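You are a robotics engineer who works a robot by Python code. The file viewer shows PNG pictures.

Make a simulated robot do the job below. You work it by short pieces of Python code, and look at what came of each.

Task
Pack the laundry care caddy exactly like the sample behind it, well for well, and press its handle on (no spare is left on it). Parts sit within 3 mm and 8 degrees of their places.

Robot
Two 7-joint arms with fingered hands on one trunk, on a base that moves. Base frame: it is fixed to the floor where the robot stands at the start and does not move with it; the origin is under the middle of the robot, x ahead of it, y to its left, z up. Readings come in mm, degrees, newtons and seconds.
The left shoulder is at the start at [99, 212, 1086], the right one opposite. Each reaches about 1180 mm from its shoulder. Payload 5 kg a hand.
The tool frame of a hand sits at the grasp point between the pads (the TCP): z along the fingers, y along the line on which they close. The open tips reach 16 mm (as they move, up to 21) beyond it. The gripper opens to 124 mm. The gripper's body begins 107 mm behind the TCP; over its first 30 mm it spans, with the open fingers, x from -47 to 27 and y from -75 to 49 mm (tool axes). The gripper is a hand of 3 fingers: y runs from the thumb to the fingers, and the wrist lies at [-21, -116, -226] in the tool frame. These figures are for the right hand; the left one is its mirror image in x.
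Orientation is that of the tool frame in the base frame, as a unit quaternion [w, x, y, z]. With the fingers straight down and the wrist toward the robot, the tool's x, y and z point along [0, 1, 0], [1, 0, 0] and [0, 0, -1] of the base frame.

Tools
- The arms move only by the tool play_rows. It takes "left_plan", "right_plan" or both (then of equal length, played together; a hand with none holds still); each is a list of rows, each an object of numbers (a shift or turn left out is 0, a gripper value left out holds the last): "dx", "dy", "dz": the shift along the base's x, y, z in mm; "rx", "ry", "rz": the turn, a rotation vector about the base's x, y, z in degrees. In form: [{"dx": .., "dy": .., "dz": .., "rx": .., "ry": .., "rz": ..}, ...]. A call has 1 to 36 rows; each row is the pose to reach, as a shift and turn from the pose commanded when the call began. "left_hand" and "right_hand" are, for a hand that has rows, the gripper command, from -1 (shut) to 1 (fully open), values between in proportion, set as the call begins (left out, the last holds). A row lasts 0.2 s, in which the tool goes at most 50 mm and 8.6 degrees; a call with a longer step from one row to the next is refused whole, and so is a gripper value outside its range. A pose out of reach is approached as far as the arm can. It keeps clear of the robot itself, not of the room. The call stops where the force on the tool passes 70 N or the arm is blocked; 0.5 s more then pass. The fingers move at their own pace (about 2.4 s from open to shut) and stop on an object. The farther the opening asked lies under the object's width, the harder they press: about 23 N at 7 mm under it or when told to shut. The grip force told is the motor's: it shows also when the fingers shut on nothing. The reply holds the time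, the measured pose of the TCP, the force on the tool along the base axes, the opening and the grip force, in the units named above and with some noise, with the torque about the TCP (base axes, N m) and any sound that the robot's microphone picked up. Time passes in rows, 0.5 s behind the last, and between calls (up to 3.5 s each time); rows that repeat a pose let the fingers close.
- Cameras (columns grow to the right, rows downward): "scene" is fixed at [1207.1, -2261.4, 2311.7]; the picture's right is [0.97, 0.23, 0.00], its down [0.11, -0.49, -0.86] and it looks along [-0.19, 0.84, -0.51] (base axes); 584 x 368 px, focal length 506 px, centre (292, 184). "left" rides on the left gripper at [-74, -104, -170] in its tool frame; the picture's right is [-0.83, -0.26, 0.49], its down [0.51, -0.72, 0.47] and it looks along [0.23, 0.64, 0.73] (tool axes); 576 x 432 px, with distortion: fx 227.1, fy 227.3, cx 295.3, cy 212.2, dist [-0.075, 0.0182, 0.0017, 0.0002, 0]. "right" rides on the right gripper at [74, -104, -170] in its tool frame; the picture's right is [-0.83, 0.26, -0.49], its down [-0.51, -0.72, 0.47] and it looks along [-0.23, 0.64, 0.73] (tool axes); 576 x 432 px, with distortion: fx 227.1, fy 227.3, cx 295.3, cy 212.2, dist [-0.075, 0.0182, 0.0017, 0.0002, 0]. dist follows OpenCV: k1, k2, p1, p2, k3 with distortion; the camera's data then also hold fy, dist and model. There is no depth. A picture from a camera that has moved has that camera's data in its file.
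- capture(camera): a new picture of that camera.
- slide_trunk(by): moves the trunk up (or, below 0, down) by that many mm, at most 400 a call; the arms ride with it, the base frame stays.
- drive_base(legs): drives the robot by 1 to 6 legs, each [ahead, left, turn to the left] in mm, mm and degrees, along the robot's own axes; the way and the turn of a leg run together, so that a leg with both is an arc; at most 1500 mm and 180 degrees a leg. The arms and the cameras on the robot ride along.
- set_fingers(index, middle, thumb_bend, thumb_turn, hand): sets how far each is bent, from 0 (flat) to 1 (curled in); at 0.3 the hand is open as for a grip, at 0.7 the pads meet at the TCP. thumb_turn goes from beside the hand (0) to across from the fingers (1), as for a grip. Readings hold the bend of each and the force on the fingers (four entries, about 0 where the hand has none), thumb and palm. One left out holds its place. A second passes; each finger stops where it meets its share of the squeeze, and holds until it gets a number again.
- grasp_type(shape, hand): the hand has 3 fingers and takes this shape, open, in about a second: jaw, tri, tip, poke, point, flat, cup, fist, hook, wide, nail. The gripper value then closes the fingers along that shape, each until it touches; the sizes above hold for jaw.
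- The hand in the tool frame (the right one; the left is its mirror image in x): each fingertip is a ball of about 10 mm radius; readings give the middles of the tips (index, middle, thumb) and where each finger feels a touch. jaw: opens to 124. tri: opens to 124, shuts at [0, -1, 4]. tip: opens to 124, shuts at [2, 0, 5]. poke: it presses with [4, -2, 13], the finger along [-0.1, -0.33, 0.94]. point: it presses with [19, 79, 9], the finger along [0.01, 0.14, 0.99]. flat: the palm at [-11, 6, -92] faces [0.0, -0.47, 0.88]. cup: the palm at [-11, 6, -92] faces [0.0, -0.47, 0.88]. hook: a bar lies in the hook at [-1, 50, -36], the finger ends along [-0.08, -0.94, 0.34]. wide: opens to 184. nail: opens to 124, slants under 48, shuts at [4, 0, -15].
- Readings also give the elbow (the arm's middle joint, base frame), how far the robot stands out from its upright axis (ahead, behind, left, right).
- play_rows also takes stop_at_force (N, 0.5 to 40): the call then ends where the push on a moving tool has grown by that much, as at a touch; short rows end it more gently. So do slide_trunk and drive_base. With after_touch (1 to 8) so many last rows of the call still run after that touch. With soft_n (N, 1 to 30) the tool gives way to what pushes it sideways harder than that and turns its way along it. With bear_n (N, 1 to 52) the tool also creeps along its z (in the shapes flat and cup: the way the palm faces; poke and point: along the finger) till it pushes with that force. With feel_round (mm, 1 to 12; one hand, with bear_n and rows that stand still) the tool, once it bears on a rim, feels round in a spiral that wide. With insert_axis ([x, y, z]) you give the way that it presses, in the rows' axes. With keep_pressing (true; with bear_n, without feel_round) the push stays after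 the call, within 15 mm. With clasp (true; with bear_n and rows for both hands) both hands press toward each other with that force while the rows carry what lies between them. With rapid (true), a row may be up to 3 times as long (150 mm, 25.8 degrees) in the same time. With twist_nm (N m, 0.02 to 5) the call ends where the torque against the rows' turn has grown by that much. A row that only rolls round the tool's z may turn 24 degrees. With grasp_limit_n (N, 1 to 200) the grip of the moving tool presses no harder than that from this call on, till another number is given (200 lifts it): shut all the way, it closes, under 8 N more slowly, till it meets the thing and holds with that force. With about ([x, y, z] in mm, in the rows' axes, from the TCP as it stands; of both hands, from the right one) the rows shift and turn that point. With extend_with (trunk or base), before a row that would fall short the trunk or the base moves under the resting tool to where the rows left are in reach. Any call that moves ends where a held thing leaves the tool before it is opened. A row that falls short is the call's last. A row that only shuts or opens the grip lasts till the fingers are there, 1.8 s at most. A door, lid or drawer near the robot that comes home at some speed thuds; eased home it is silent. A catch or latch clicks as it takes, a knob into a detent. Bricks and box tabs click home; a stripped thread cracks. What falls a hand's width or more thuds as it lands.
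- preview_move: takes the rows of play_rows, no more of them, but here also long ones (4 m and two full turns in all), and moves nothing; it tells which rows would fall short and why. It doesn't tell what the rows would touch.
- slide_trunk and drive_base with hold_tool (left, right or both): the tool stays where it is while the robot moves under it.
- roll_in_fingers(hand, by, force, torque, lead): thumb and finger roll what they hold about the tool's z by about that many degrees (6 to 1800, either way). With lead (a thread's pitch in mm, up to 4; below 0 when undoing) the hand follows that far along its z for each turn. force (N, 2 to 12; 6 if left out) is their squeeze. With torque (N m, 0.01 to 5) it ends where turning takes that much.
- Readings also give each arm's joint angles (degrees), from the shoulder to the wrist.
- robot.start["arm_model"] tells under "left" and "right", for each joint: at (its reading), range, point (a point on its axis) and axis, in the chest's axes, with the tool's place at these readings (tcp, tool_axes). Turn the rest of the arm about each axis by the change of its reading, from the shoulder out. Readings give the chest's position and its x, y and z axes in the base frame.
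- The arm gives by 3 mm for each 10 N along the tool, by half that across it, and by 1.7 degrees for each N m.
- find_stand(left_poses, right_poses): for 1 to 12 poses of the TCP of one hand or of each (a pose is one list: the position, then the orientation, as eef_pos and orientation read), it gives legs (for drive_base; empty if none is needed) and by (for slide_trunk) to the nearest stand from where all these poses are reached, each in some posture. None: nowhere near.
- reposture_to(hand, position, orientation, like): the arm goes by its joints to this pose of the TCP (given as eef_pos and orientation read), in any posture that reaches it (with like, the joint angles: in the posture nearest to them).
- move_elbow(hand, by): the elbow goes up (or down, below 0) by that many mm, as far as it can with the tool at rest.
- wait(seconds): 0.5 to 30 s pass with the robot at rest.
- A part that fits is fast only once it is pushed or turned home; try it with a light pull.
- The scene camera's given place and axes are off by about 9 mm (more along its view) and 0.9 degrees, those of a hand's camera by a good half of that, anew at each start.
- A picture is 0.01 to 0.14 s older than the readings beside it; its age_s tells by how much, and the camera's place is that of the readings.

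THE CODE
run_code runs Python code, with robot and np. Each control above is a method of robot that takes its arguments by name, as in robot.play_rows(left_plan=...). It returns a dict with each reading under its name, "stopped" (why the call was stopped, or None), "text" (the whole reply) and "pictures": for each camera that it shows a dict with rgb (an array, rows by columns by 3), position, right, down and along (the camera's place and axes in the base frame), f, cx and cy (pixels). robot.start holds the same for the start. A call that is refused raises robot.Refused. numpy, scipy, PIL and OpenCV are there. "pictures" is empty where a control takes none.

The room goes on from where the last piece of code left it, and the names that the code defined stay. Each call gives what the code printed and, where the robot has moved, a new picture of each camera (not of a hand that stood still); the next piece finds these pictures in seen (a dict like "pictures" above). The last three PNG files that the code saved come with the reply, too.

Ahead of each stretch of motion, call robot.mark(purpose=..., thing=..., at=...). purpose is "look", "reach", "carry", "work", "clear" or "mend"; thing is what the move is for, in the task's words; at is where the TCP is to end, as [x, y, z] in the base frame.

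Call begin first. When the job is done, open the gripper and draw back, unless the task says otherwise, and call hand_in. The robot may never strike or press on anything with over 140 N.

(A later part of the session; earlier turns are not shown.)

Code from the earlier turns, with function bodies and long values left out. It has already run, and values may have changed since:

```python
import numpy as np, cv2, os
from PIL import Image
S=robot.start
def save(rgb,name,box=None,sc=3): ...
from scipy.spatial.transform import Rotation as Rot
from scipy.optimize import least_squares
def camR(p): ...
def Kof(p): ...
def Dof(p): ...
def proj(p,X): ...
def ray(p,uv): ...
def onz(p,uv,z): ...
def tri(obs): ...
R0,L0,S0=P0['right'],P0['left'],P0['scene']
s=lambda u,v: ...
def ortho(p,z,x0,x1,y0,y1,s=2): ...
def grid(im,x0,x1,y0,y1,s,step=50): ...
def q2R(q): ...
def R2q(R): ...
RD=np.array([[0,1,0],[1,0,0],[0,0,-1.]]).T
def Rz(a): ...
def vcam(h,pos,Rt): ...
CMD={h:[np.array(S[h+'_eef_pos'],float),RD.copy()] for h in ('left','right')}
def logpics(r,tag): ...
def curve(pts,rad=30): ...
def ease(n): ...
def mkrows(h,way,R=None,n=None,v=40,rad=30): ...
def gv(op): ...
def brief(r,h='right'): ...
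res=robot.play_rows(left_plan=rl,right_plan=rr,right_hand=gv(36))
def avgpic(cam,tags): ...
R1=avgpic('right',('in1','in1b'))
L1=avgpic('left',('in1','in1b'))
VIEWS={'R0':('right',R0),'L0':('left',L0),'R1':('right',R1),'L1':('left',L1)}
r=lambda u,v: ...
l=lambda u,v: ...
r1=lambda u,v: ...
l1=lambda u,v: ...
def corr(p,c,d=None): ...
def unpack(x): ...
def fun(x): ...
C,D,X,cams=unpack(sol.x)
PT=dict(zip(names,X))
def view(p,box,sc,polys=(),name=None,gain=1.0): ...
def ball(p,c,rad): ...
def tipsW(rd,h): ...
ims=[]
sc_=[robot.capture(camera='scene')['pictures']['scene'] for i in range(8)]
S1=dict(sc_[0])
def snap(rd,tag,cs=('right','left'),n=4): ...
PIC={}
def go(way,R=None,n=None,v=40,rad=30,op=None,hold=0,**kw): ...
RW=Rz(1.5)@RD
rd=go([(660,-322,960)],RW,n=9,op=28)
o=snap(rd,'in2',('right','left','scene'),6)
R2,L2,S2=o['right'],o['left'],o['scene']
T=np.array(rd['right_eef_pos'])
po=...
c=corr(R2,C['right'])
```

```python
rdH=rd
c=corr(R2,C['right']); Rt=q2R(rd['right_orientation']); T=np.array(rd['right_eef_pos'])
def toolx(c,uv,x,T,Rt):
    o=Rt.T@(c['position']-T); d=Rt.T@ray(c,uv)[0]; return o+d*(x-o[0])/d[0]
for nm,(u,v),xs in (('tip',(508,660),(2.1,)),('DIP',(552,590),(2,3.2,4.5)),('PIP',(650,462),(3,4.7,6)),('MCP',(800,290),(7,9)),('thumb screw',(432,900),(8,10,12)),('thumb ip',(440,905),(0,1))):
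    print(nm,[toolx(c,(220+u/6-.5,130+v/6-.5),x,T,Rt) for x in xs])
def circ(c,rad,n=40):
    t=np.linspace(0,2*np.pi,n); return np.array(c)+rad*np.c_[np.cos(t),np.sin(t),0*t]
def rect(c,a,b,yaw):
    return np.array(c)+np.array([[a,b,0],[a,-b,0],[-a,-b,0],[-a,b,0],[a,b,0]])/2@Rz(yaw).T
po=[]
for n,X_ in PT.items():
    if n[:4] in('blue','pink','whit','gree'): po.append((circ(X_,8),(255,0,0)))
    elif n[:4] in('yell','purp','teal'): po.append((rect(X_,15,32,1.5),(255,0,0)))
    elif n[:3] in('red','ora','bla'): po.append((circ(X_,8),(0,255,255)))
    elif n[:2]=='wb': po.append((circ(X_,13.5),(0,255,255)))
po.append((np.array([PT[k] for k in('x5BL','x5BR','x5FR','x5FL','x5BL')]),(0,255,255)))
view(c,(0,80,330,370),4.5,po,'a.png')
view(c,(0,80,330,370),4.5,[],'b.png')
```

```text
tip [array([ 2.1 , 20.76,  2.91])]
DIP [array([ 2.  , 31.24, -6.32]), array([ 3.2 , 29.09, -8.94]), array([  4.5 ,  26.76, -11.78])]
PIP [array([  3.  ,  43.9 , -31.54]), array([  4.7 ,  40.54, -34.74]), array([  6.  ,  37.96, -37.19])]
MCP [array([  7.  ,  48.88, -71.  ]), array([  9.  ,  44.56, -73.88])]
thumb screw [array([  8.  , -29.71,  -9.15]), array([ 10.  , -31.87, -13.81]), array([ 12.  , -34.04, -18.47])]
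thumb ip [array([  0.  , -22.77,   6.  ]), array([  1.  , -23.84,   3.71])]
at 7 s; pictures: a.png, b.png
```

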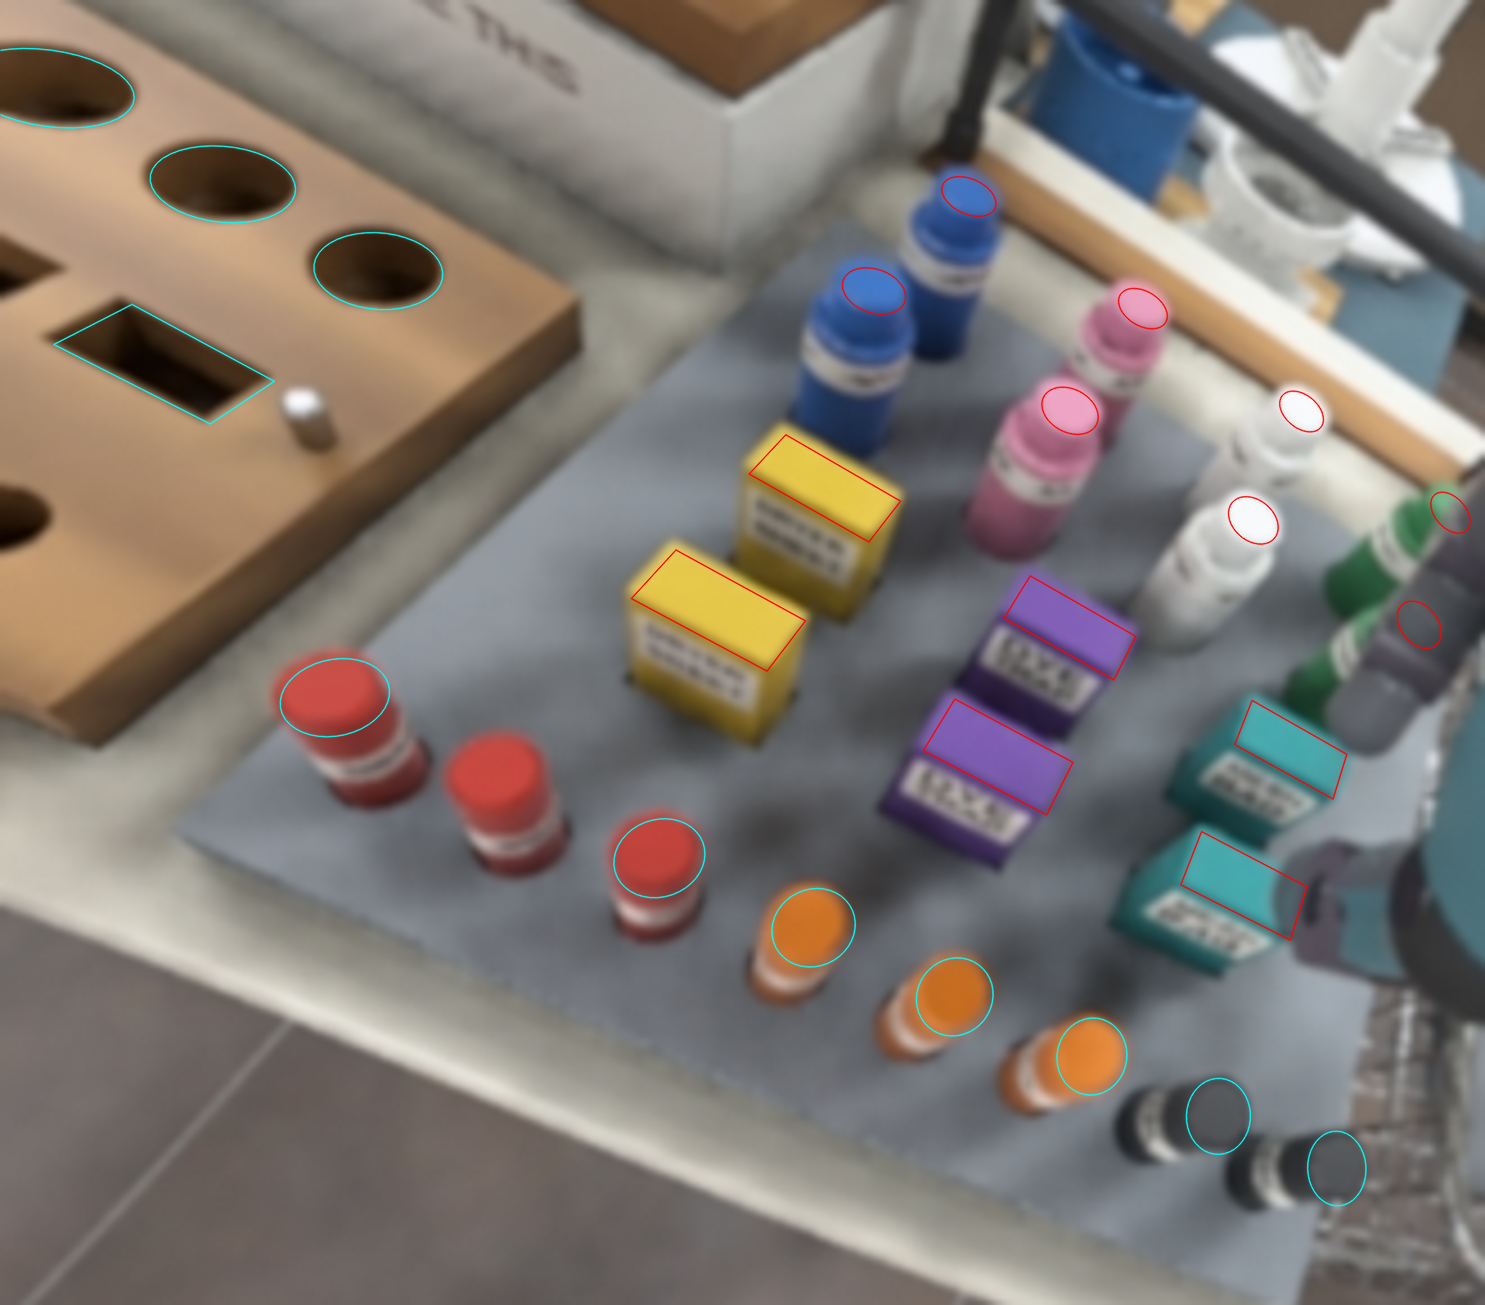

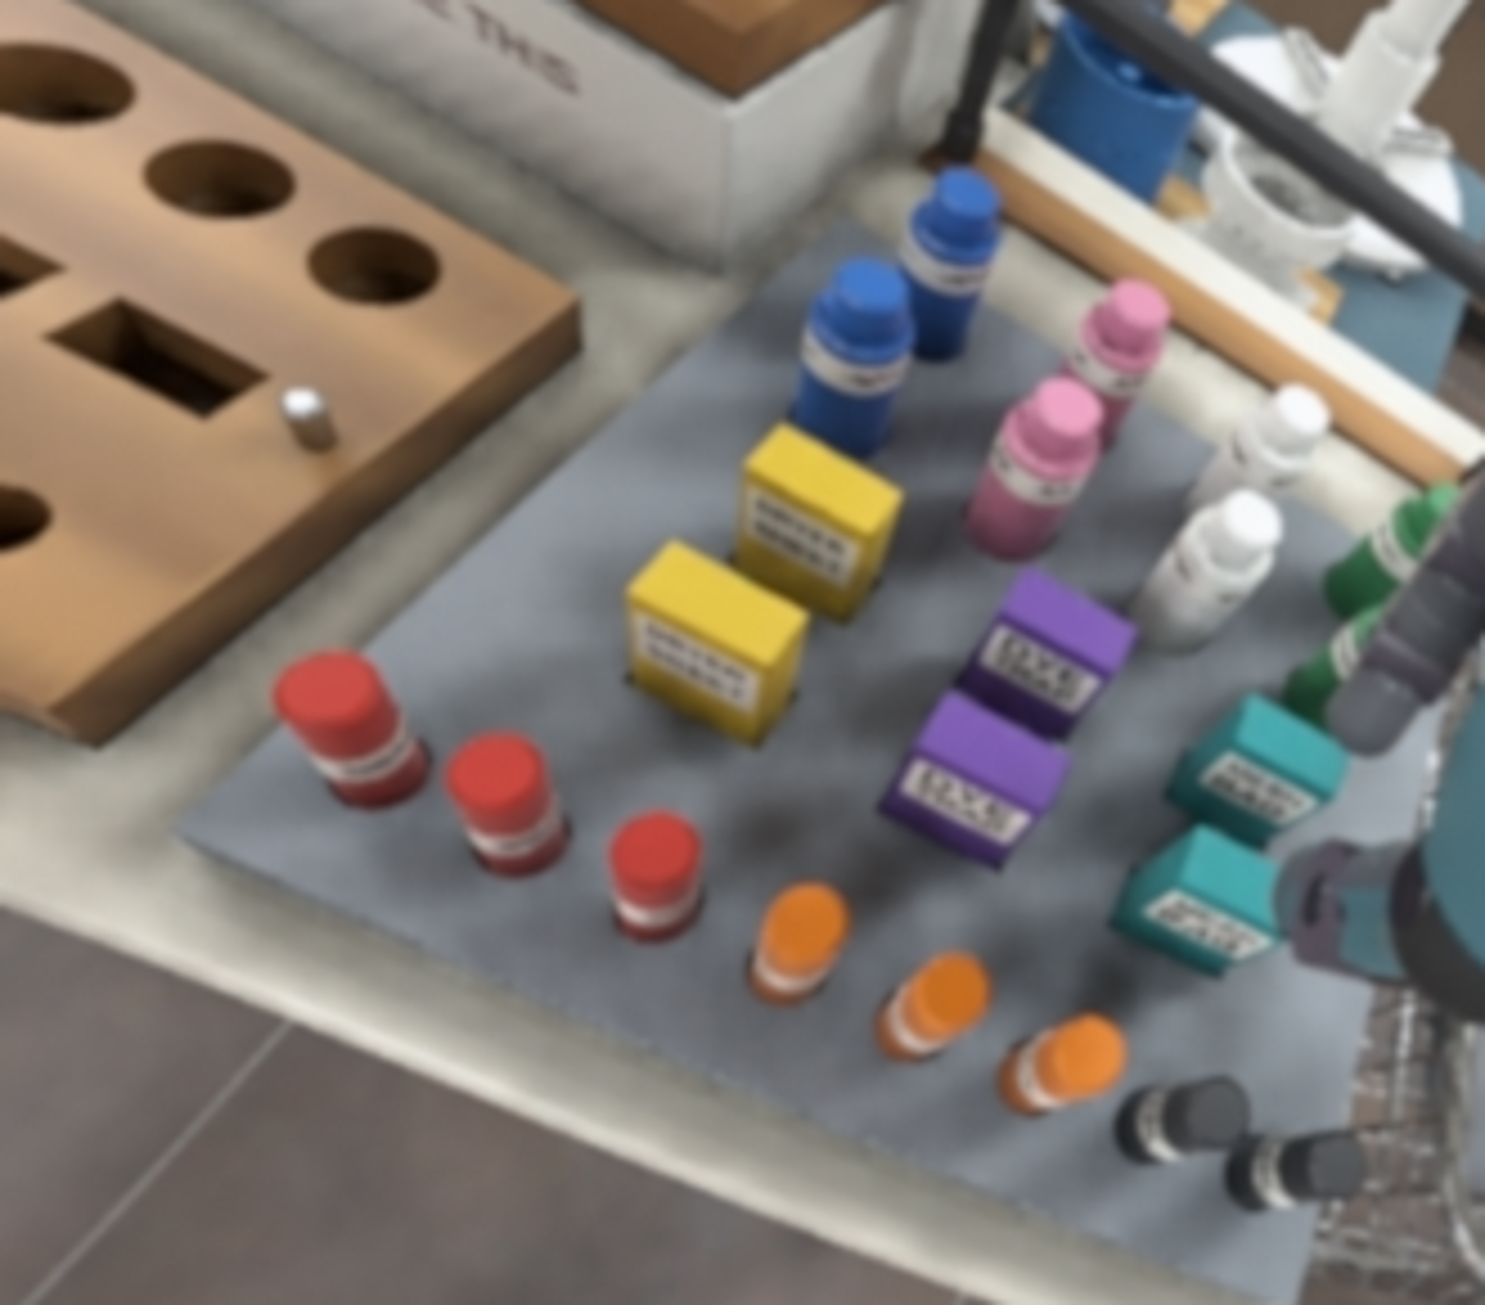

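```python
from scipy.ndimage import map_coordinates
def unit(v): v=np.asarray(v,float); return v/np.linalg.norm(v,axis=-1,keepdims=True)
# samples are (local point, local tangent)
def s_circle(rad,z,n=28,a0=0,a1=2*np.pi):
    t=a0+(np.arange(n)+.5)/n*(a1-a0); return np.c_[rad*np.cos(t),rad*np.sin(t),np.full(n,z)],np.c_[-np.sin(t),np.cos(t),0*t]
def s_line(a,b,n,m=.15):
    a,b=np.array(a,float),np.array(b,float); t=np.linspace(m,1-m,n)[:,None]; return a+(b-a)*t,np.tile(unit(b-a),(n,1))
def cat(L): return np.vstack([a for a,b in L]),np.vstack([b for a,b in L])
def s_rect(a,b,z,na=4,nb=8):
    c=[(a/2,b/2,z),(a/2,-b/2,z),(-a/2,-b/2,z),(-a/2,b/2,z)]
    return cat([s_line(c[i],c[(i+1)%4],nb if i%2==0 else na,.1 if i%2==0 else .22) for i in range(4)])
def match(cam,Xw,Tw,rng=2.5,minG=6):
    uv=proj(cam,Xw); t=unit(proj(cam,Xw+Tw*.3)-uv); n=np.c_[t[:,1],-t[:,0]]
    ss=np.arange(-rng-.75,rng+.76,.25); im=cam['rgb'].astype(float)
    if '_spl' not in cam or cam['_spl'][0] is not cam['rgb']:
        from scipy.ndimage import spline_filter
        cam['_spl']=(cam['rgb'],[spline_filter(im[...,k],3) for k in range(3)])
    prof=0
    for o in (-.7,0,.7):
        P=uv[:,None,:]+n[:,None,:]*ss[None,:,None]+o*t[:,None,:]
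        prof=prof+np.stack([map_coordinates(cam['_spl'][1][k],[P[...,1],P[...,0]],order=3,prefilter=False,mode='nearest') for k in range(3)],-1)/3
    g=np.linalg.norm(prof[:,4:]-prof[:,:-4],axis=-1); sg=ss[2:-2]
    pk=(g[:,1:-1]>=g[:,:-2])&(g[:,1:-1]>g[:,2:]); sc=g[:,1:-1]*pk*np.exp(-.5*(sg[1:-1]/(rng*.9))**2)
    i=sc.argmax(1)+1; a=np.arange(len(uv)); G=g[a,i]
    den=g[a,i-1]-2*G+g[a,i+1]; off=sg[i]+.25*np.clip(.5*(g[a,i-1]-g[a,i+1])/np.where(den<0,den,-1),-1,1)
    H,W=im.shape[:2]
    ok=(sc.max(1)>0)&(G>minG)&(uv[:,0]>4)&(uv[:,0]<W-5)&(uv[:,1]>4)&(uv[:,1]<H-5)&((Xw-cam['position'])@cam['along']>20)
    w=ok*np.clip(G/25,0,1)
    return uv+n*off[:,None],n,w
def occl(cam,Xw,caps):
    o=cam['position']; hid=np.zeros(len(Xw),bool); d=Xw-o; L=np.linalg.norm(d,axis=1); d=d/L[:,None]
    for a,b,rad in caps:
        for t in np.linspace(0,1,max(2,int(np.linalg.norm(np.array(b)-a)/3))):
            c=np.array(a)+(np.array(b)-a)*t-o; s=d@c
            hid|=(np.linalg.norm(c-d*s[:,None],axis=1)<rad)&(s<L+2)
    return hid
def handcaps(rd,h='right'):
    T=np.array(rd[h+'_eef_pos']); Rt=q2R(rd[h+'_orientation']); tp=np.array(rd[h+'_fingertips']); m=np.array([1 if h=='right' else -1,1,1])
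    W=lambda p:T+Rt@np.array(p,float); i,mi,th=tp
    out=[]
    for f,x in ((i,8),(mi,-14)):
        pip=np.array([f[0]*m[0]*.5+x*.5,max(42,f[1]*.45+32),-34])*m; mcp=np.array([x,46,-73])*m
        dip=(f+pip)/2+[0,3,3]
        out+=[(W(f),W(dip),11.5),(W(dip),W(pip),12),(W(pip),W(mcp),13)]
    ip=th+[0,-9,-17]; mc=np.array([0,-42,-55])
    out+=[(W(th),W(ip),13),(W(ip),W(mc),15),(W(mc),W([0,-35,-100]),21),(W([0,40,-85]),W([0,-70,-150]),32)]
    return out
# scene model
KIND={}
for n in PT:
    if n[:4] in('blue','pink','whit','gree'): KIND[n]='bottle'
    elif n[:4] in('yell','purp','teal'): KIND[n]='box'
    elif n[:3] in('red','ora','bla'): KIND[n]='stick'
PT['red2']=(PT['red1']+PT['red3'])/2; KIND['red2']='stick'
PN=list(KIND)
VW={'R0':('right',R0,S),'L0':('left',L0,S),'R1':('right',R1,res),'L1':('left',L1,res),'R2':('right',R2,rdH)}
G=dict(cx=655.,cy=53.,cz=859.6,cyaw=1.57,xb=48.4,xx=0.,xs=-48.4,pb=41.,px=47.3,ps=35.,rb=13.6,rs=8.8,wa=17.,wb=34.,LX=148.,LY=283.,
       zbottle=916.9,zbox=902.4,zstick=899.4,rcap=8.3,rstick=8.,ba=15.5,bb=32.,byaw=1.5)
for n in PN: G[n+'x'],G[n+'y']=PT[n][:2]
for h in C:
    for k in range(6): G[h+str(k)]=C[h][k]
for v in VW:
    for k in range(6): G[v+'d'+str(k)]=0.
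def cadpt(g,P): return np.array([g['cx'],g['cy'],g['cz']])+np.asarray(P,float)@Rz(g['cyaw']).T
def wellloc(g,k,i):
    return {'bottle':(g['xb'],(3.5-i)*g['pb'],0),'box':(g['xx'],(3-i)*g['px'],0),'stick':(g['xs'],(4-i)*g['ps'],0)}[k]
NW={'bottle':6,'box':5,'stick':7}
def wellsamp(g,k,i):
    X_,T_=s_rect(g['wa'],g['wb'],0) if k=='box' else s_circle(g['rb'] if k=='bottle' else g['rs'],0,24 if k=='bottle' else 16)
    return cadpt(g,X_+wellloc(g,k,i)),T_@Rz(g['cyaw']).T
def topsamp(g,n):
    k=KIND[n]; X_,T_=s_rect(g['ba'],g['bb'],0) if k=='box' else s_circle(g['rcap'] if k=='bottle' else g['rstick'],0,16)
    return X_@Rz(g['byaw']).T+[g[n+'x'],g[n+'y'],g['z'+k]],T_@Rz(g['byaw']).T
def allsamp(g):
    X_,T_=s_rect(g['LX'],g['LY'],0,14,24)
    return cat([wellsamp(g,k,i) for k in NW for i in range(1,NW[k]+1)]+[(cadpt(g,X_),T_@Rz(g['cyaw']).T)]+[topsamp(g,n) for n in PN])
def gcam(g,v):
    h,p,_=VW[v]; return corr(p,np.array([g[h+str(k)] for k in range(6)]),np.array([g[v+'d'+str(k)] for k in range(6)]))
TIPOBS=[('R2',0,(220+508/6-.5,130+660/6-.5)),('R1',0,(255+(719-500)/5-.5,165+341/5-.5)),('R1',1,(255+(811-500)/5-.5,165+394/5-.5)),('R0',0,(255+277/5-.5,165+191/5-.5)),('R0',1,(255+362/5-.5,165+233/5-.5)),('L1',1,(240+135/5-.5,165+244/5-.5)),('L1',0,(240+228/5-.5,165+187/5-.5))]
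def globalfit(G,iters=(2.5,2,1.5)):
    keys=list(G); x=np.array([G[k] for k in keys])
    for rng in iters:
        g=dict(zip(keys,x)); Xw,Tw=allsamp(g); M={}
        for v in VW:
            c=gcam(g,v); m,n,w=match(c,Xw,Tw,rng); w=w*~occl(c,Xw,handcaps(VW[v][2],VW[v][0])); M[v]=(m,n,w)
        def f(x):
            g=dict(zip(keys,x)); Xw,_=allsamp(g); out=[]; cs={v:gcam(g,v) for v in VW}
            for v in VW:
                m,n,w=M[v]; k=w>0; out.append(((proj(cs[v],Xw[k])-m[k])*n[k]).sum(1)*w[k]/.45)
                out.append(np.array([g[v+'d'+str(k)] for k in range(6)])/([.07]*3+[.5]*3))
            for h in C: out.append(np.array([g[h+str(k)] for k in range(6)])/([.4]*3+[3.5]*3))
            for v,i,uv in TIPOBS: out.append((proj(cs[v],tipsW(VW[v][2],VW[v][0])[i])[0]-uv)/.8)
            return np.concatenate(out)
        so=least_squares(f,x,loss='soft_l1',max_nfev=8); x=so.x; print('rms',np.sqrt(np.mean(so.fun**2)),len(so.fun))
    return dict(zip(keys,x)),dict(zip(keys,np.sqrt(np.diag(np.linalg.inv(so.jac.T@so.jac)))))
import time; t0=time.time()
G,GS=globalfit(G); print(time.time()-t0)
print({k:(round(float(v),2),round(float(GS[k]),2)) for k,v in G.items()})
```

```text
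rms 1.06544368432601 2284
rms 0.8113535298291835 2293
rms 0.7044165825746339 2284
15.3335542678833
{'cx': (652.64, 0.94), 'cy': (56.39, 0.74), 'cz': (863.06, 1.29), 'cyaw': (1.3, 0.1), 'xb': (49.89, 0.13), 'xx': (-0.03, 0.12), 'xs': (-47.9, 0.14), 'pb': (40.89, 0.06), 'px': (46.93, 0.08), 'ps': (34.98, 0.07), 'rb': (13.81, 0.04), 'rs': (8.19, 0.07), 'wa': (17.12, 0.08), 'wb': (34.83, 0.15), 'LX': (149.69, 0.28), 'LY': (284.79, 0.39), 'zbottle': (920.19, 1.33), 'zbox': (904.93, 1.33), 'zstick': (902.56, 1.33), 'rcap': (9.33, 0.05), 'rstick': (7.99, 0.04), 'ba': (16.71, 0.11), 'bb': (33.97, 0.12), 'byaw': (1.33, 0.33), 'blueBx': (794.83, 1.12), 'blueBy': (-160.15, 0.63), 'blueFx': (743.25, 1.1), 'blueFy': (-160.99, 0.67), 'pinkBx': (796.48, 1.18), 'pinkBy': (-219.91, 0.64), 'pinkFx': (744.74, 1.15), 'pinkFy': (-221.05, 0.66), 'whiteBx': (797.8, 1.23), 'whiteBy': (-279.45, 0.65), 'whiteFx': (746.01, 1.2), 'whiteFy': (-280.72, 0.67), 'greenBx': (798.66, 1.3), 'greenBy': (-339.43, 0.68), 'greenFx': (747.31, 1.27), 'greenFy': (-340.5, 0.71), 'yellowBx': (694.11, 1.11), 'yellowBy': (-182.14, 0.7), 'yellowFx': (652.1, 1.1), 'yellowFy': (-183.11, 0.74), 'purpleBx': (695.66, 1.17), 'purpleBy': (-251.94, 0.7), 'purpleFx': (652.65, 1.17), 'purpleFy': (-252.87, 0.74), 'tealBx': (697.02, 1.24), 'tealBy': (-321.82, 0.71), 'tealFx': (654.25, 1.24), 'tealFy': (-322.8, 0.75), 'red1x': (598.95, 1.07), 'red1y': (-139.03, 0.82), 'red3x': (600.11, 1.13), 'red3y': (-205.05, 0.8), 'orange1x': (600.98, 1.16), 'orange1y': (-237.64, 0.79), 'orange2x': (601.39, 1.19), 'orange2y': (-270.52, 0.79), 'orange3x': (602.64, 1.23), 'orange3y': (-303.54, 0.79), 'black1x': (603.29, 1.26), 'black1y': (-336.6, 0.8), 'black2x': (603.98, 1.3), 'black2y': (-369.74, 0.8), 'red2x': (599.65, 1.1), 'red2y': (-171.86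, 0.81), 'right0': (-0.66, 0.13), 'right1': (-0.06, 0.1), 'right2': (0.02, 0.08), 'right3': (-1.15, 0.74), 'right4': (-2.37, 0.76), 'right5': (-8.75, 1.86), 'left0': (-0.18, 0.09), 'left1': (0.07, 0.1), 'left2': (-0.49, 0.09), 'left3': (-0.31, 0.93), 'left4': (0.65, 0.7), 'left5': (0.81, 1.56), 'R0d0': (-0.01, 0.06), 'R0d1': (-0.02, 0.06), 'R0d2': (-0.02, 0.05), 'R0d3': (-0.27, 0.47), 'R0d4': (-0.36, 0.5), 'R0d5': (0.25, 0.46), 'L0d0': (0.01, 0.07), 'L0d1': (-0.0, 0.06), 'L0d2': (-0.0, 0.05), 'L0d3': (0.04, 0.46), 'L0d4': (-0.09, 0.5), 'L0d5': (-0.36, 0.57), 'R1d0': (-0.01, 0.05), 'R1d1': (0.03, 0.06), 'R1d2': (0.05, 0.05), 'R1d3': (0.25, 0.41), 'R1d4': (0.8, 0.48), 'R1d5': (-0.04, 0.35), 'L1d0': (-0.0, 0.06), 'L1d1': (0.02, 0.07), 'L1d2': (0.01, 0.05), 'L1d3': (0.06, 0.49), 'L1d4': (0.09, 0.48), 'L1d5': (0.33, 0.56), 'R2d0': (0.02, 0.05), 'R2d1': (0.01, 0.06), 'R2d2': (-0.03, 0.05), 'R2d3': (-0.01, 0.39), 'R2d4': (-0.08, 0.42), 'R2d5': (-0.14, 0.37)}
at 7 s; pictures: none, as the robot has not moved
```

```python
def mount(h): return np.array([G[h+str(k)] for k in range(6)])
INSUP=set(PN); FILLED={}
def supcaps(skip=()):
    out=[]
    for n in INSUP:
        if n in skip: continue
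        k=KIND[n]; x,y,z=G[n+'x'],G[n+'y'],G['z'+k]
        for dy in ((-9,0,9) if k=='box' else (0,)): out.append((np.array([x,y+dy,850]),np.array([x,y+dy,z-7]),{'box':11,'stick':9.5,'bottle':14}[k]))
    return out
def wellpos(k,i): return cadpt(G,wellloc(G,k,i))
def cadcaps():
    out=[]
    for (k,i) in FILLED:
        w=wellpos(k,i)
        for dy in ((-9,0,9) if k=='box' else (0,)): out.append((w+[0,dy,0],w+[0,dy,{'box':37,'stick':36,'bottle':52}[k]],{'box':12,'stick':10.5,'bottle':15}[k]))
    return out
def register(p,h,rd,extra=(),verbose=True,rngs=(3,2,1.5)):
    X_,T_=s_rect(G['LX'],G['LY'],0,14,24)
    Xa,Ta=cat([wellsamp(G,k,i) for k in NW for i in range(1,NW[k]+1) if (k,i) not in FILLED]+[(cadpt(G,X_),T_@Rz(G['cyaw']).T)])
    d=np.zeros(6); c=corr(p,mount(h),d); hc=handcaps(rd)+list(extra)+(handcaps(rd,'left') if h=='left' else [])
    va=~occl(c,Xa,hc+cadcaps()); Xw,Tw=Xa[va],Ta[va]
    if INSUP:
        Xb,Tb=cat([topsamp(G,n) for n in sorted(INSUP)]); vb=~occl(c,Xb,hc+cadcaps()); Xw,Tw=np.vstack([Xw,Xb[vb]]),np.vstack([Tw,Tb[vb]])
    for rng in rngs:
        m,n,w=match(c,Xw,Tw,rng)
        f=lambda d:np.r_[((proj(corr(p,mount(h),d),Xw)-m)*n).sum(1)*w/.5,d/([.1]*3+[1.]*3)]
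        so=least_squares(f,d,loss='cauchy'); d=so.x; c=corr(p,mount(h),d)
    if verbose: print(' reg',h,'d',d,'n',int((w>0).sum()),'rms %.2f'%np.sqrt(np.mean(so.fun**2)))
    return c,d
def tcp_from_cam(c,h='right'):
    # tool pose that goes with a registered camera
    Rm=Rot.from_rotvec(mount(h)[:3],degrees=True).as_matrix(); Rn=camR(c)@Rm.T; pn=c['position']-Rn@mount(h)[3:]
    Rt=Rn@CAMN[h][1].T; return pn-Rt@CAMN[h][0],Rt
acc={h:[] for h in C}
for v,(h,p,rd_) in VW.items():
    Rt=q2R(rd_[h+'_orientation']); a=Rt.T@(p['position']-np.array(rd_[h+'_eef_pos'])); acc[h].append((a,Rt.T@camR(p))); print(v,a)
CAMN={h:(np.mean([a for a,b in acc[h]],0),Rot.from_matrix([b for a,b in acc[h]]).mean().as_matrix()) for h in acc}
def overlay():
    po=[]
    for k in NW:
        for i in range(1,NW[k]+1):
            w=wellpos(k,i); po.append((rect(w,G['wa'],G['wb'],G['cyaw']) if k=='box' else circ(w,G['rb'] if k=='bottle' else G['rs']),(0,255,255)))
    for n in INSUP:
        k=KIND[n]; w=np.array([G[n+'x'],G[n+'y'],G['z'+k]]); po.append((rect(w,G['ba'],G['bb'],G['byaw']) if k=='box' else circ(w,G['rcap'] if k=='bottle' else G['rstick']),(0,255,0)))
    return po
RW=Rz(1.3)@RD
tg=np.array([G['red3x']+.7,G['red3y']-1.5,925])
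robot.mark(purpose='reach',thing='red stick',at=[float(tg[0]),float(tg[1]),896])
rd=go([tg+[0,0,22],tg],RW,v=35,rad=25)
o=snap(rd,'red3h')
c,d=register(o['right'],'right',rd); print(tcp_from_cam(c)[0])
cl,dl=register(o['left'],'left',rd)
tp=[(ball(c,t,8.5),(255,0,0)) for t in tipsW(rd,'right')[[0,2]]]
view(c,(200,170,380,350),6,overlay()+tp,'a.png',gain=1.3)
view(cl,(370,0,470,60),12,overlay()+[(ball(cl,t,8.5),(255,0,0)) for t in tipsW(rd,'right')[[0,2]]],'b.png',gain=1.3)
```

```text
R0 [  75.41 -103.65 -169.85]
L0 [ -73.7 -101.9 -169.7]
R1 [  74.   -103.25 -171.55]
L1 [ -73.31 -102.15 -170.81]
R2 [  74.91 -104.07 -170.05]
t=8.9 stop=None pos=[600.0, -205.9, 926.0] cmd=[ 600.81 -206.55  925.  ] rerr=[0.0, 0.0, 0.16] F=[-0.2, 0.4, 0.4] T=[-0.02, 0.0, -0.02] op=27.4 gf=0.0 tips=[[1.1, 23.9, 5.1], [-12.7, -3.8, -56.1], [-0.2, -24.8, 2.4]] ff=[0.0, 0.0, 0.1, 0.0, 0.0, 0.0]
 reg right d [-0.03 -0.04  0.01 -0.82  0.96 -0.3 ] n 528 rms 0.57
[ 599.37 -205.57  925.92]
 reg left d [ 0.02  0.02  0.    0.19 -0.21  0.39] n 591 rms 0.43
at 9 s; pictures: scene, right, a.png, b.png
```

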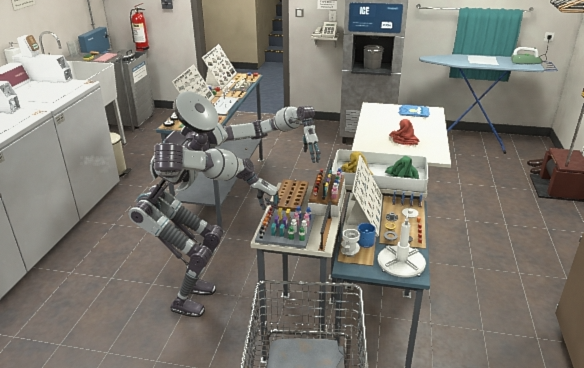

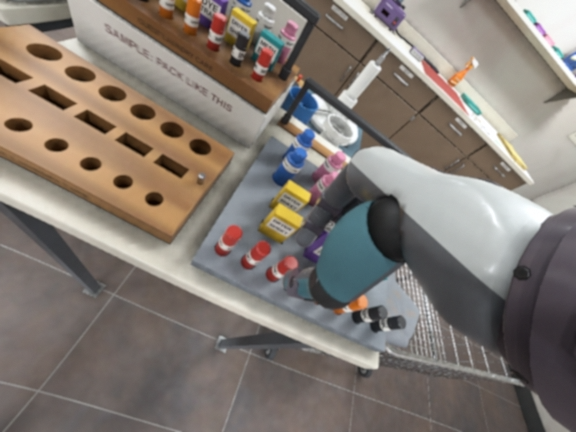

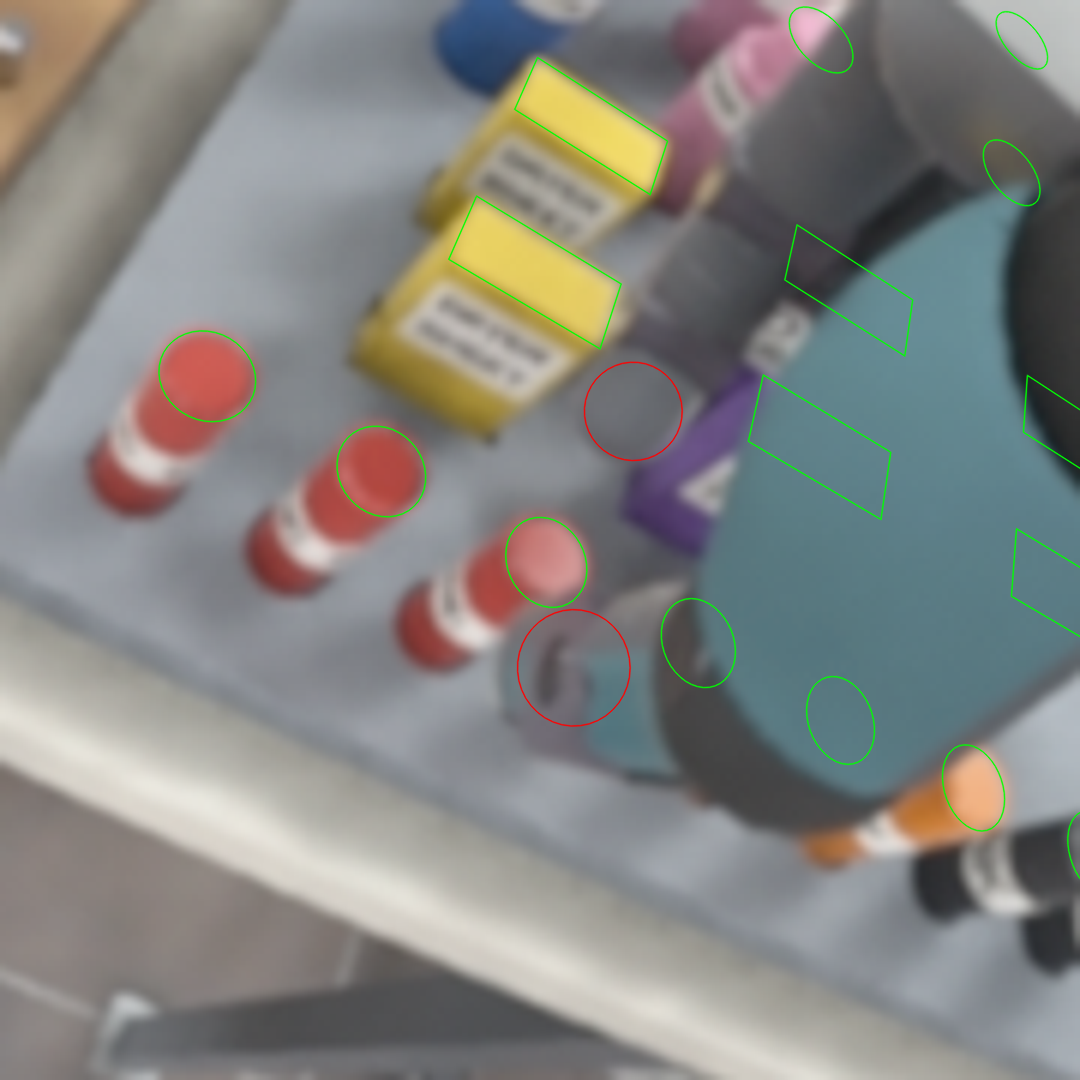

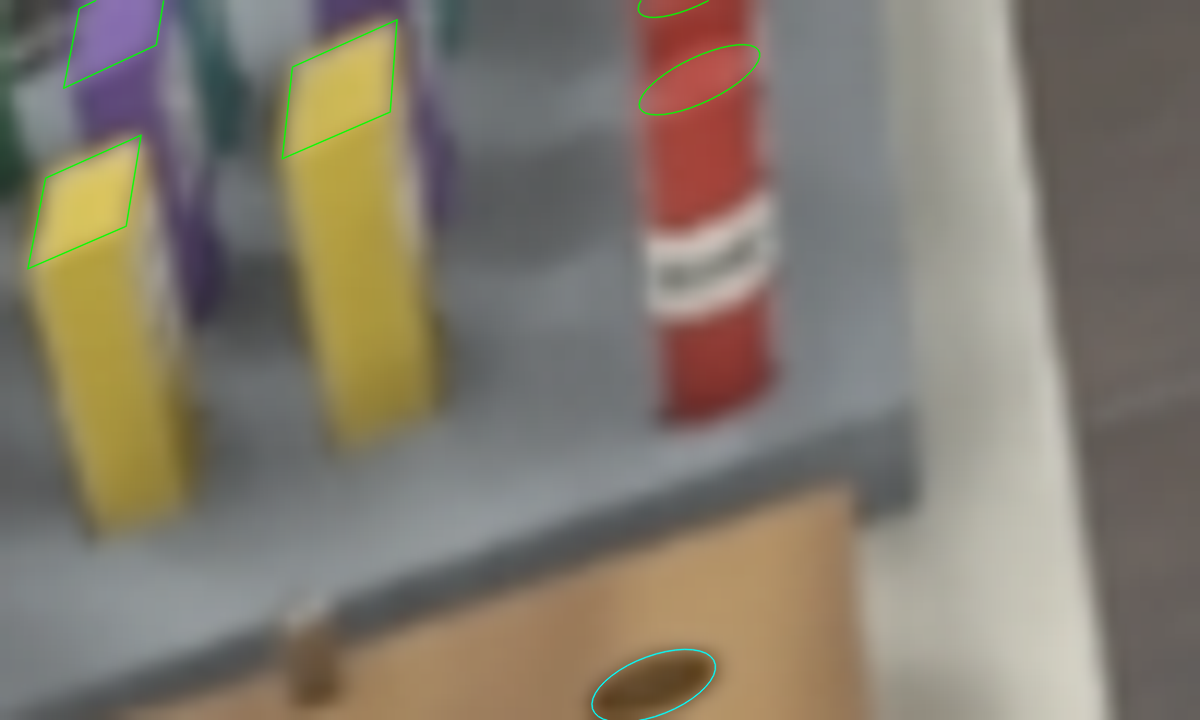

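```python
VW['R3']=('right',o['right'],rd)
for k in range(6): G['R3d'+str(k)]=d[k]
tg=CMD['right'][0]+[1.0,0,-29.5]
rd=go([tg],n=7,stop_at_force=4)
if not rd['stopped']:
    o=snap(rd,'red3pre',('right',))
    rd=go([tg],n=2,op=0,grasp_limit_n=10)
print(rd['text'])
o=snap(rd,'red3g')
c,d=register(o['right'],'right',rd); print(tcp_from_cam(c)[0])
cl,dl=register(o['left'],'left',rd)
tp=[(ball(c,t,8.5),(255,0,0)) for t in tipsW(rd,'right')[[0,2]]]
view(c,(230,190,360,330),7,overlay()+tp,'a.png',gain=1.3)
view(cl,(370,0,470,60),12,overlay()+[(ball(cl,t,8.5),(255,0,0)) for t in tipsW(rd,'right')[[0,2]]],'b.png',gain=1.3)
```

```text
t=10.8 stop=None pos=[601.2, -206.6, 895.4] cmd=[ 601.81 -206.55  895.5 ] rerr=[-0.0, 0.16, 0.16] F=[-0.4, -0.2, -0.6] T=[-0.01, -0.01, -0.01] op=27.4 gf=0.1 tips=[[1.1, 23.9, 5.1], [-12.7, -3.8, -56.1], [-0.2, -24.8, 2.4]] ff=[0.1, 0.0, 0.1, 0.0, 0.0, 0.1]
t=12.5 stop=None pos=[601.2, -206.5, 895.4] cmd=[ 601.81 -206.55  895.5 ] rerr=[0.08, 0.08, 0.16] F=[0.4, -0.9, -0.9] T=[-0.01, 0.03, -0.02] op=11.8 gf=9.9 tips=[[3.6, 13.8, 4.9], [-13.0, -4.5, -67.0], [0.2, -16.7, 3.2]] ff=[8.1, 0.1, 0.1, 0.1, 7.9, 0.0]
   left_mean force [0.04, -0.13, 0.35]
   right_mean force [0.16, -0.11, 0.04]
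   right_touch [[1.9, 7.2, 5.1], None, [2.0, -8.6, 3.6]]
t: 12.5
left_eef_pos: [698.7, 360.5, 950.8]
left_orientation: [0.002, 0.953, 0.303, 0.002]
left_force: [-0.5, -0.6, 1.4]
left_mean force: [0.04, -0.13, 0.35]
left_torque: [0.01, 0.02, -0.03]
left_opening: 123.7
left_gripper_force: 0.1
left_shape: jaw
left_bend: [0.3, 0.3, 0.3, 0.97]
left_finger forces: [0.0, 0.0, 0.0, 0.0, 0.1, 0.1]
left_fingertips: [[-9.2, 71.6, 4.5], [16.1, 71.3, 4.9], [0.0, -71.3, 2.5]]
left_joint angles: [86.3, 63.1, -26.1, 105.9, 93.9, -85.4, -21.3]
left_elbow: [293.6, 630.5, 964.9]
right_eef_pos: [601.2, -206.5, 895.4]
right_orientation: [-0.001, 0.698, 0.716, 0.0]
right_force: [0.4, -0.9, -0.9]
right_mean force: [0.16, -0.11, 0.04]
right_torque: [-0.01, 0.03, -0.02]
right_opening: 11.8
right_gripper_force: 9.9
right_shape: tip
right_bend: [0.66, 0.98, 0.65, 1.0]
right_finger forces: [8.1, 0.1, 0.1, 0.1, 7.9, 0.0]
right_fingertips: [[3.6, 13.8, 4.9], [-13.0, -4.5, -67.0], [0.2, -16.7, 3.2]]
right_touch: [[1.9, 7.2, 5.1], -, [2.0, -8.6, 3.6]]
right_joint angles: [4.0, 130.2, 28.7, 139.2, 61.7, -50.5, 91.0]
right_elbow: [296.3, -563.0, 1341.0]
right joints allow a turn about the tool's z of: [100.0, -30.0]
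trunk travel left (down, up): [-275.0, 288.0]
robot x, y, heading: [0.9, 0.5, -0.2]
stands out: [776.0, 297.0, 724.0, 656.0]
chest position: [84.0, 0.4, 1097.6]
chest axes: [[0.8068, 0.0, -0.5908], [0.0, 1.0, 0.0], [0.5908, 0.0, 0.8068]]
 reg right d [ 0.06 -0.1  -0.07 -0.73  0.25 -0.51] n 485 rms 0.53
[ 601.21 -206.27  895.58]
 reg left d [ 0.01  0.02  0.    0.21 -0.    0.37] n 590 rms 0.44
at 13 s; pictures: scene, right, a.png, b.png
```

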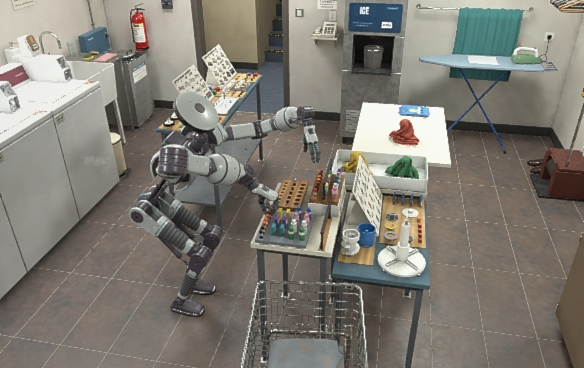

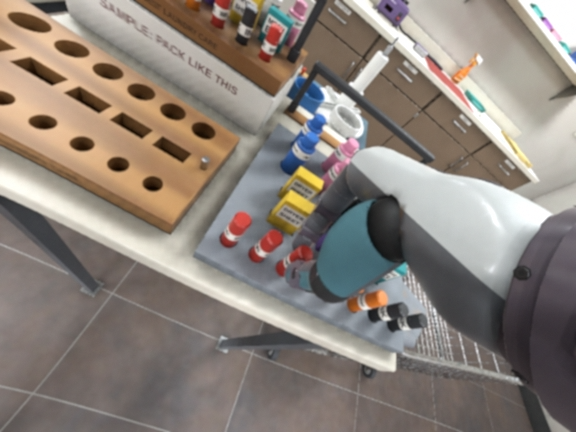

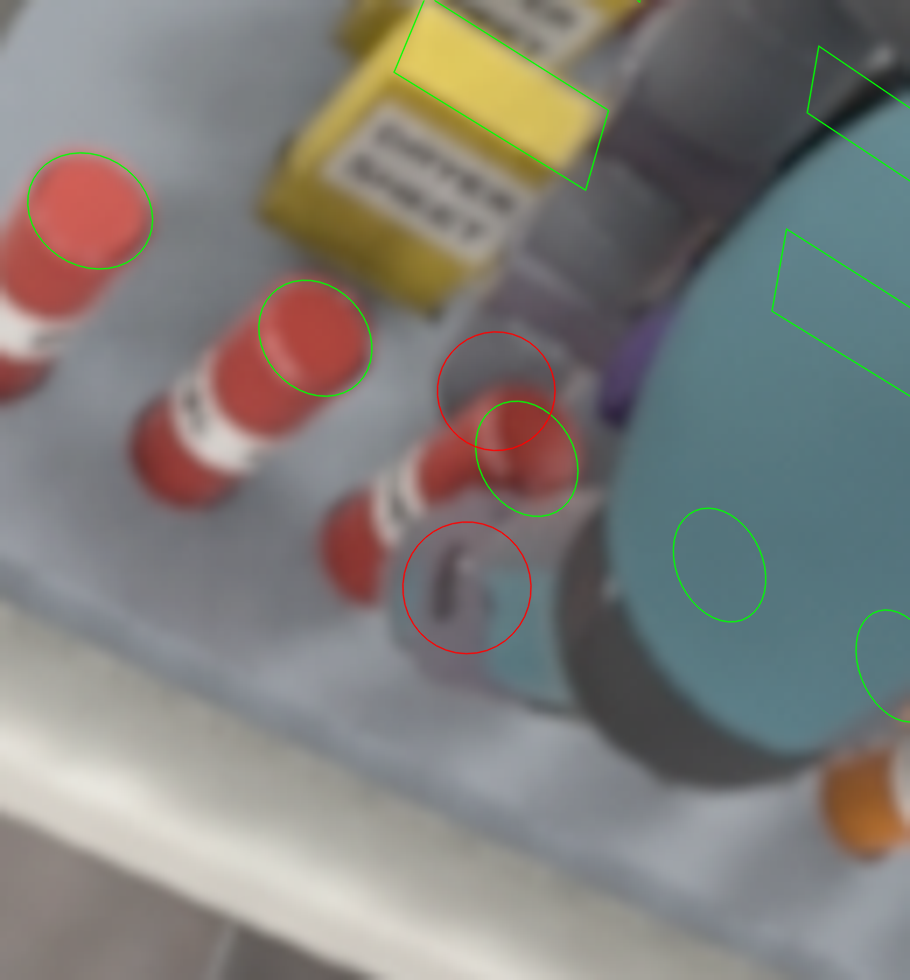

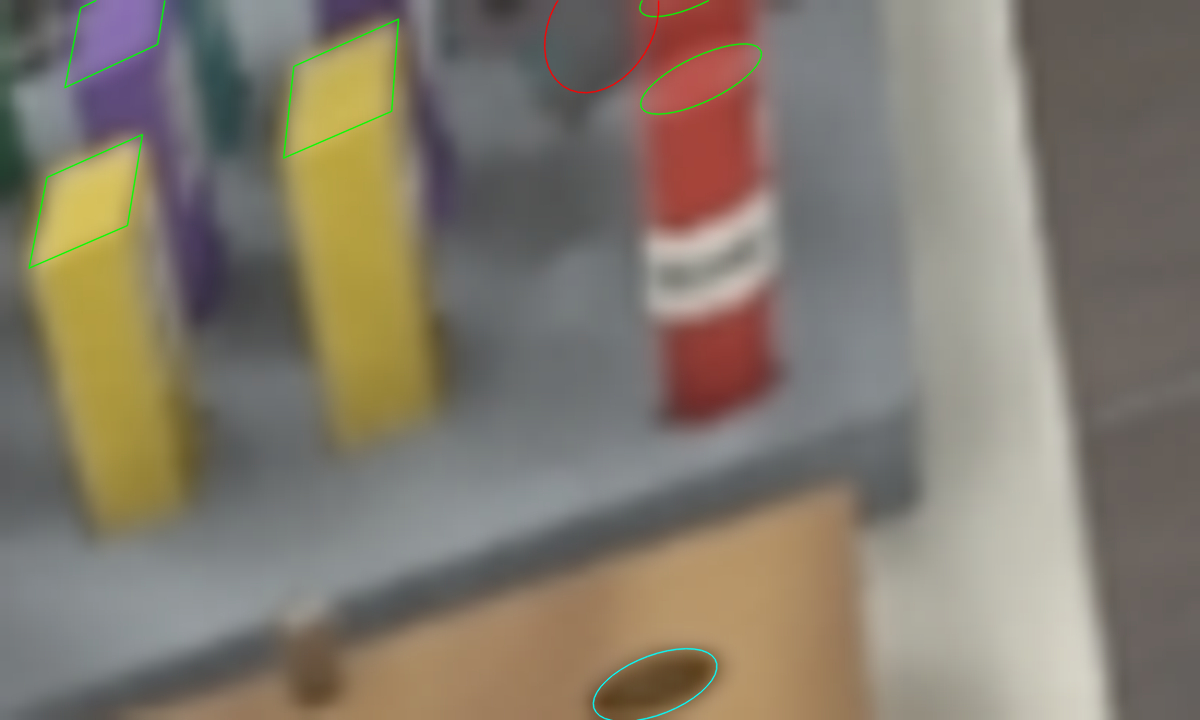

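```python
INSUP.discard('red3')
p0=CMD['right'][0].copy(); w=wellpos('stick',7); print(w)
hv=np.r_[w[:2]-(RW@[1.95,-.7,0])[:2]+[.6,-.3],928.]
way=[p0+[0,0,80],np.r_[hv[:2],p0[2]+80],hv]
rows,_=mkrows('right',way,rad=[30,35],v=38)
pv=robot.preview_move(right_plan=rows); print(len(rows),pv['text'])
for wy in ([(599,-139,975)],[(599,-139,895)],[(603,160,975)],[(603,160,895)],[(700,160,915)],[(890,-250,940)],[(652,56,960)]):
    dd=np.array(wy[0])-p0; print(wy,robot.preview_move(right_plan=[dict(dx=0,dy=0,dz=80),dict(dx=dd[0],dy=dd[1],dz=dd[2])])['text'].split('\n')[0])
if pv['text'].startswith('every'):
    robot.mark(purpose='carry',thing='red stick',at=[float(hv[0]),float(hv[1]),896])
    rd=go(way,rad=[30,35],v=38)
    print(rd['right_joint angles'],rd['chest position'])
    o=snap(rd,'s7h')
    c,d=register(o['right'],'right',rd); print(tcp_from_cam(c)[0])
    cl,dl=register(o['left'],'left',rd)
    view(c,(230,200,350,320),8,overlay()+[(ball(c,t,8.5),(255,0,0)) for t in tipsW(rd,'right')[[0,2]]],'a.png',gain=1.3)
    view(cl,(380,0,470,90),11,overlay()+[(ball(cl,t,8.5),(255,0,0)) for t in tipsW(rd,'right')[[0,2]]],'b.png',gain=1.3)
```

```text
[607.13 -49.6  863.06]
11 every row is in reach
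right fingertips at the last pose, as now bent (base frame): [[622.0, -48.0, 923.0], [604.0, -63.0, 995.0], [591.0, -52.0, 925.0]]
[(599, -139, 975)] every row is in reach
[(599, -139, 895)] every row is in reach
[(603, 160, 975)] right hand would fall short: row 2 (row 2: joint 2 at its end (1 is at the shoulder); short by 139.0 mm and 0.0 degrees; another posture of the arm reaches the last pose; with extend_with the robot looks for a place from which the rows are in reach)
[(603, 160, 895)] right hand would fall short: row 2 (row 2: joint 2 at its end (1 is at the shoulder); short by 143.0 mm and 0.0 degrees; another posture of the arm reaches the last pose; with extend_with the robot looks for a place from which the rows are in reach)
[(700, 160, 915)] right hand would fall short: row 2 (row 2: joint 2 at its end (1 is at the shoulder); short by 147.0 mm and 0.0 degrees; another posture of the arm reaches the last pose; with extend_with the robot looks for a place from which the rows are in reach)
[(890, -250, 940)] every row is in reach
[(652, 56, 960)] right hand would fall short: row 2 (row 2: joint 2 at its end (1 is at the shoulder); short by 36.0 mm and 0.0 degrees; another posture of the arm reaches the last pose; with extend_with the robot looks for a place from which the rows are in reach)
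t=15.2 stop=None pos=[607.9, -51.8, 928.2] cmd=[608.48 -51.84 928.  ] rerr=[0.0, 0.0, 0.16] F=[-0.2, 0.2, 0.4] T=[-0.03, 0.06, -0.02] op=12.7 gf=9.7 tips=[[3.6, 12.7, 5.1], [-12.4, -3.0, -70.4], [0.5, -16.8, 3.0]] ff=[8.8, 0.0, 0.0, 0.0, 8.8, 0.1]
   right_touch [[1.1, 7.8, 5.4], None, [2.2, -9.0, 3.8]]
[-18.7, 140.7, 62.9, 134.5, 68.3, -70.5, 98.1] [83.6, 0.7, 1098.1]
 reg right d [ 0.02 -0.04 -0.02 -0.27  1.31  0.44] n 453 rms 0.44
[608.69 -51.76 927.89]
 reg left d [ 0.03  0.02 -0.    0.26 -0.06  0.53] n 559 rms 0.48
at 15 s; pictures: scene, right, a.png, b.png
```

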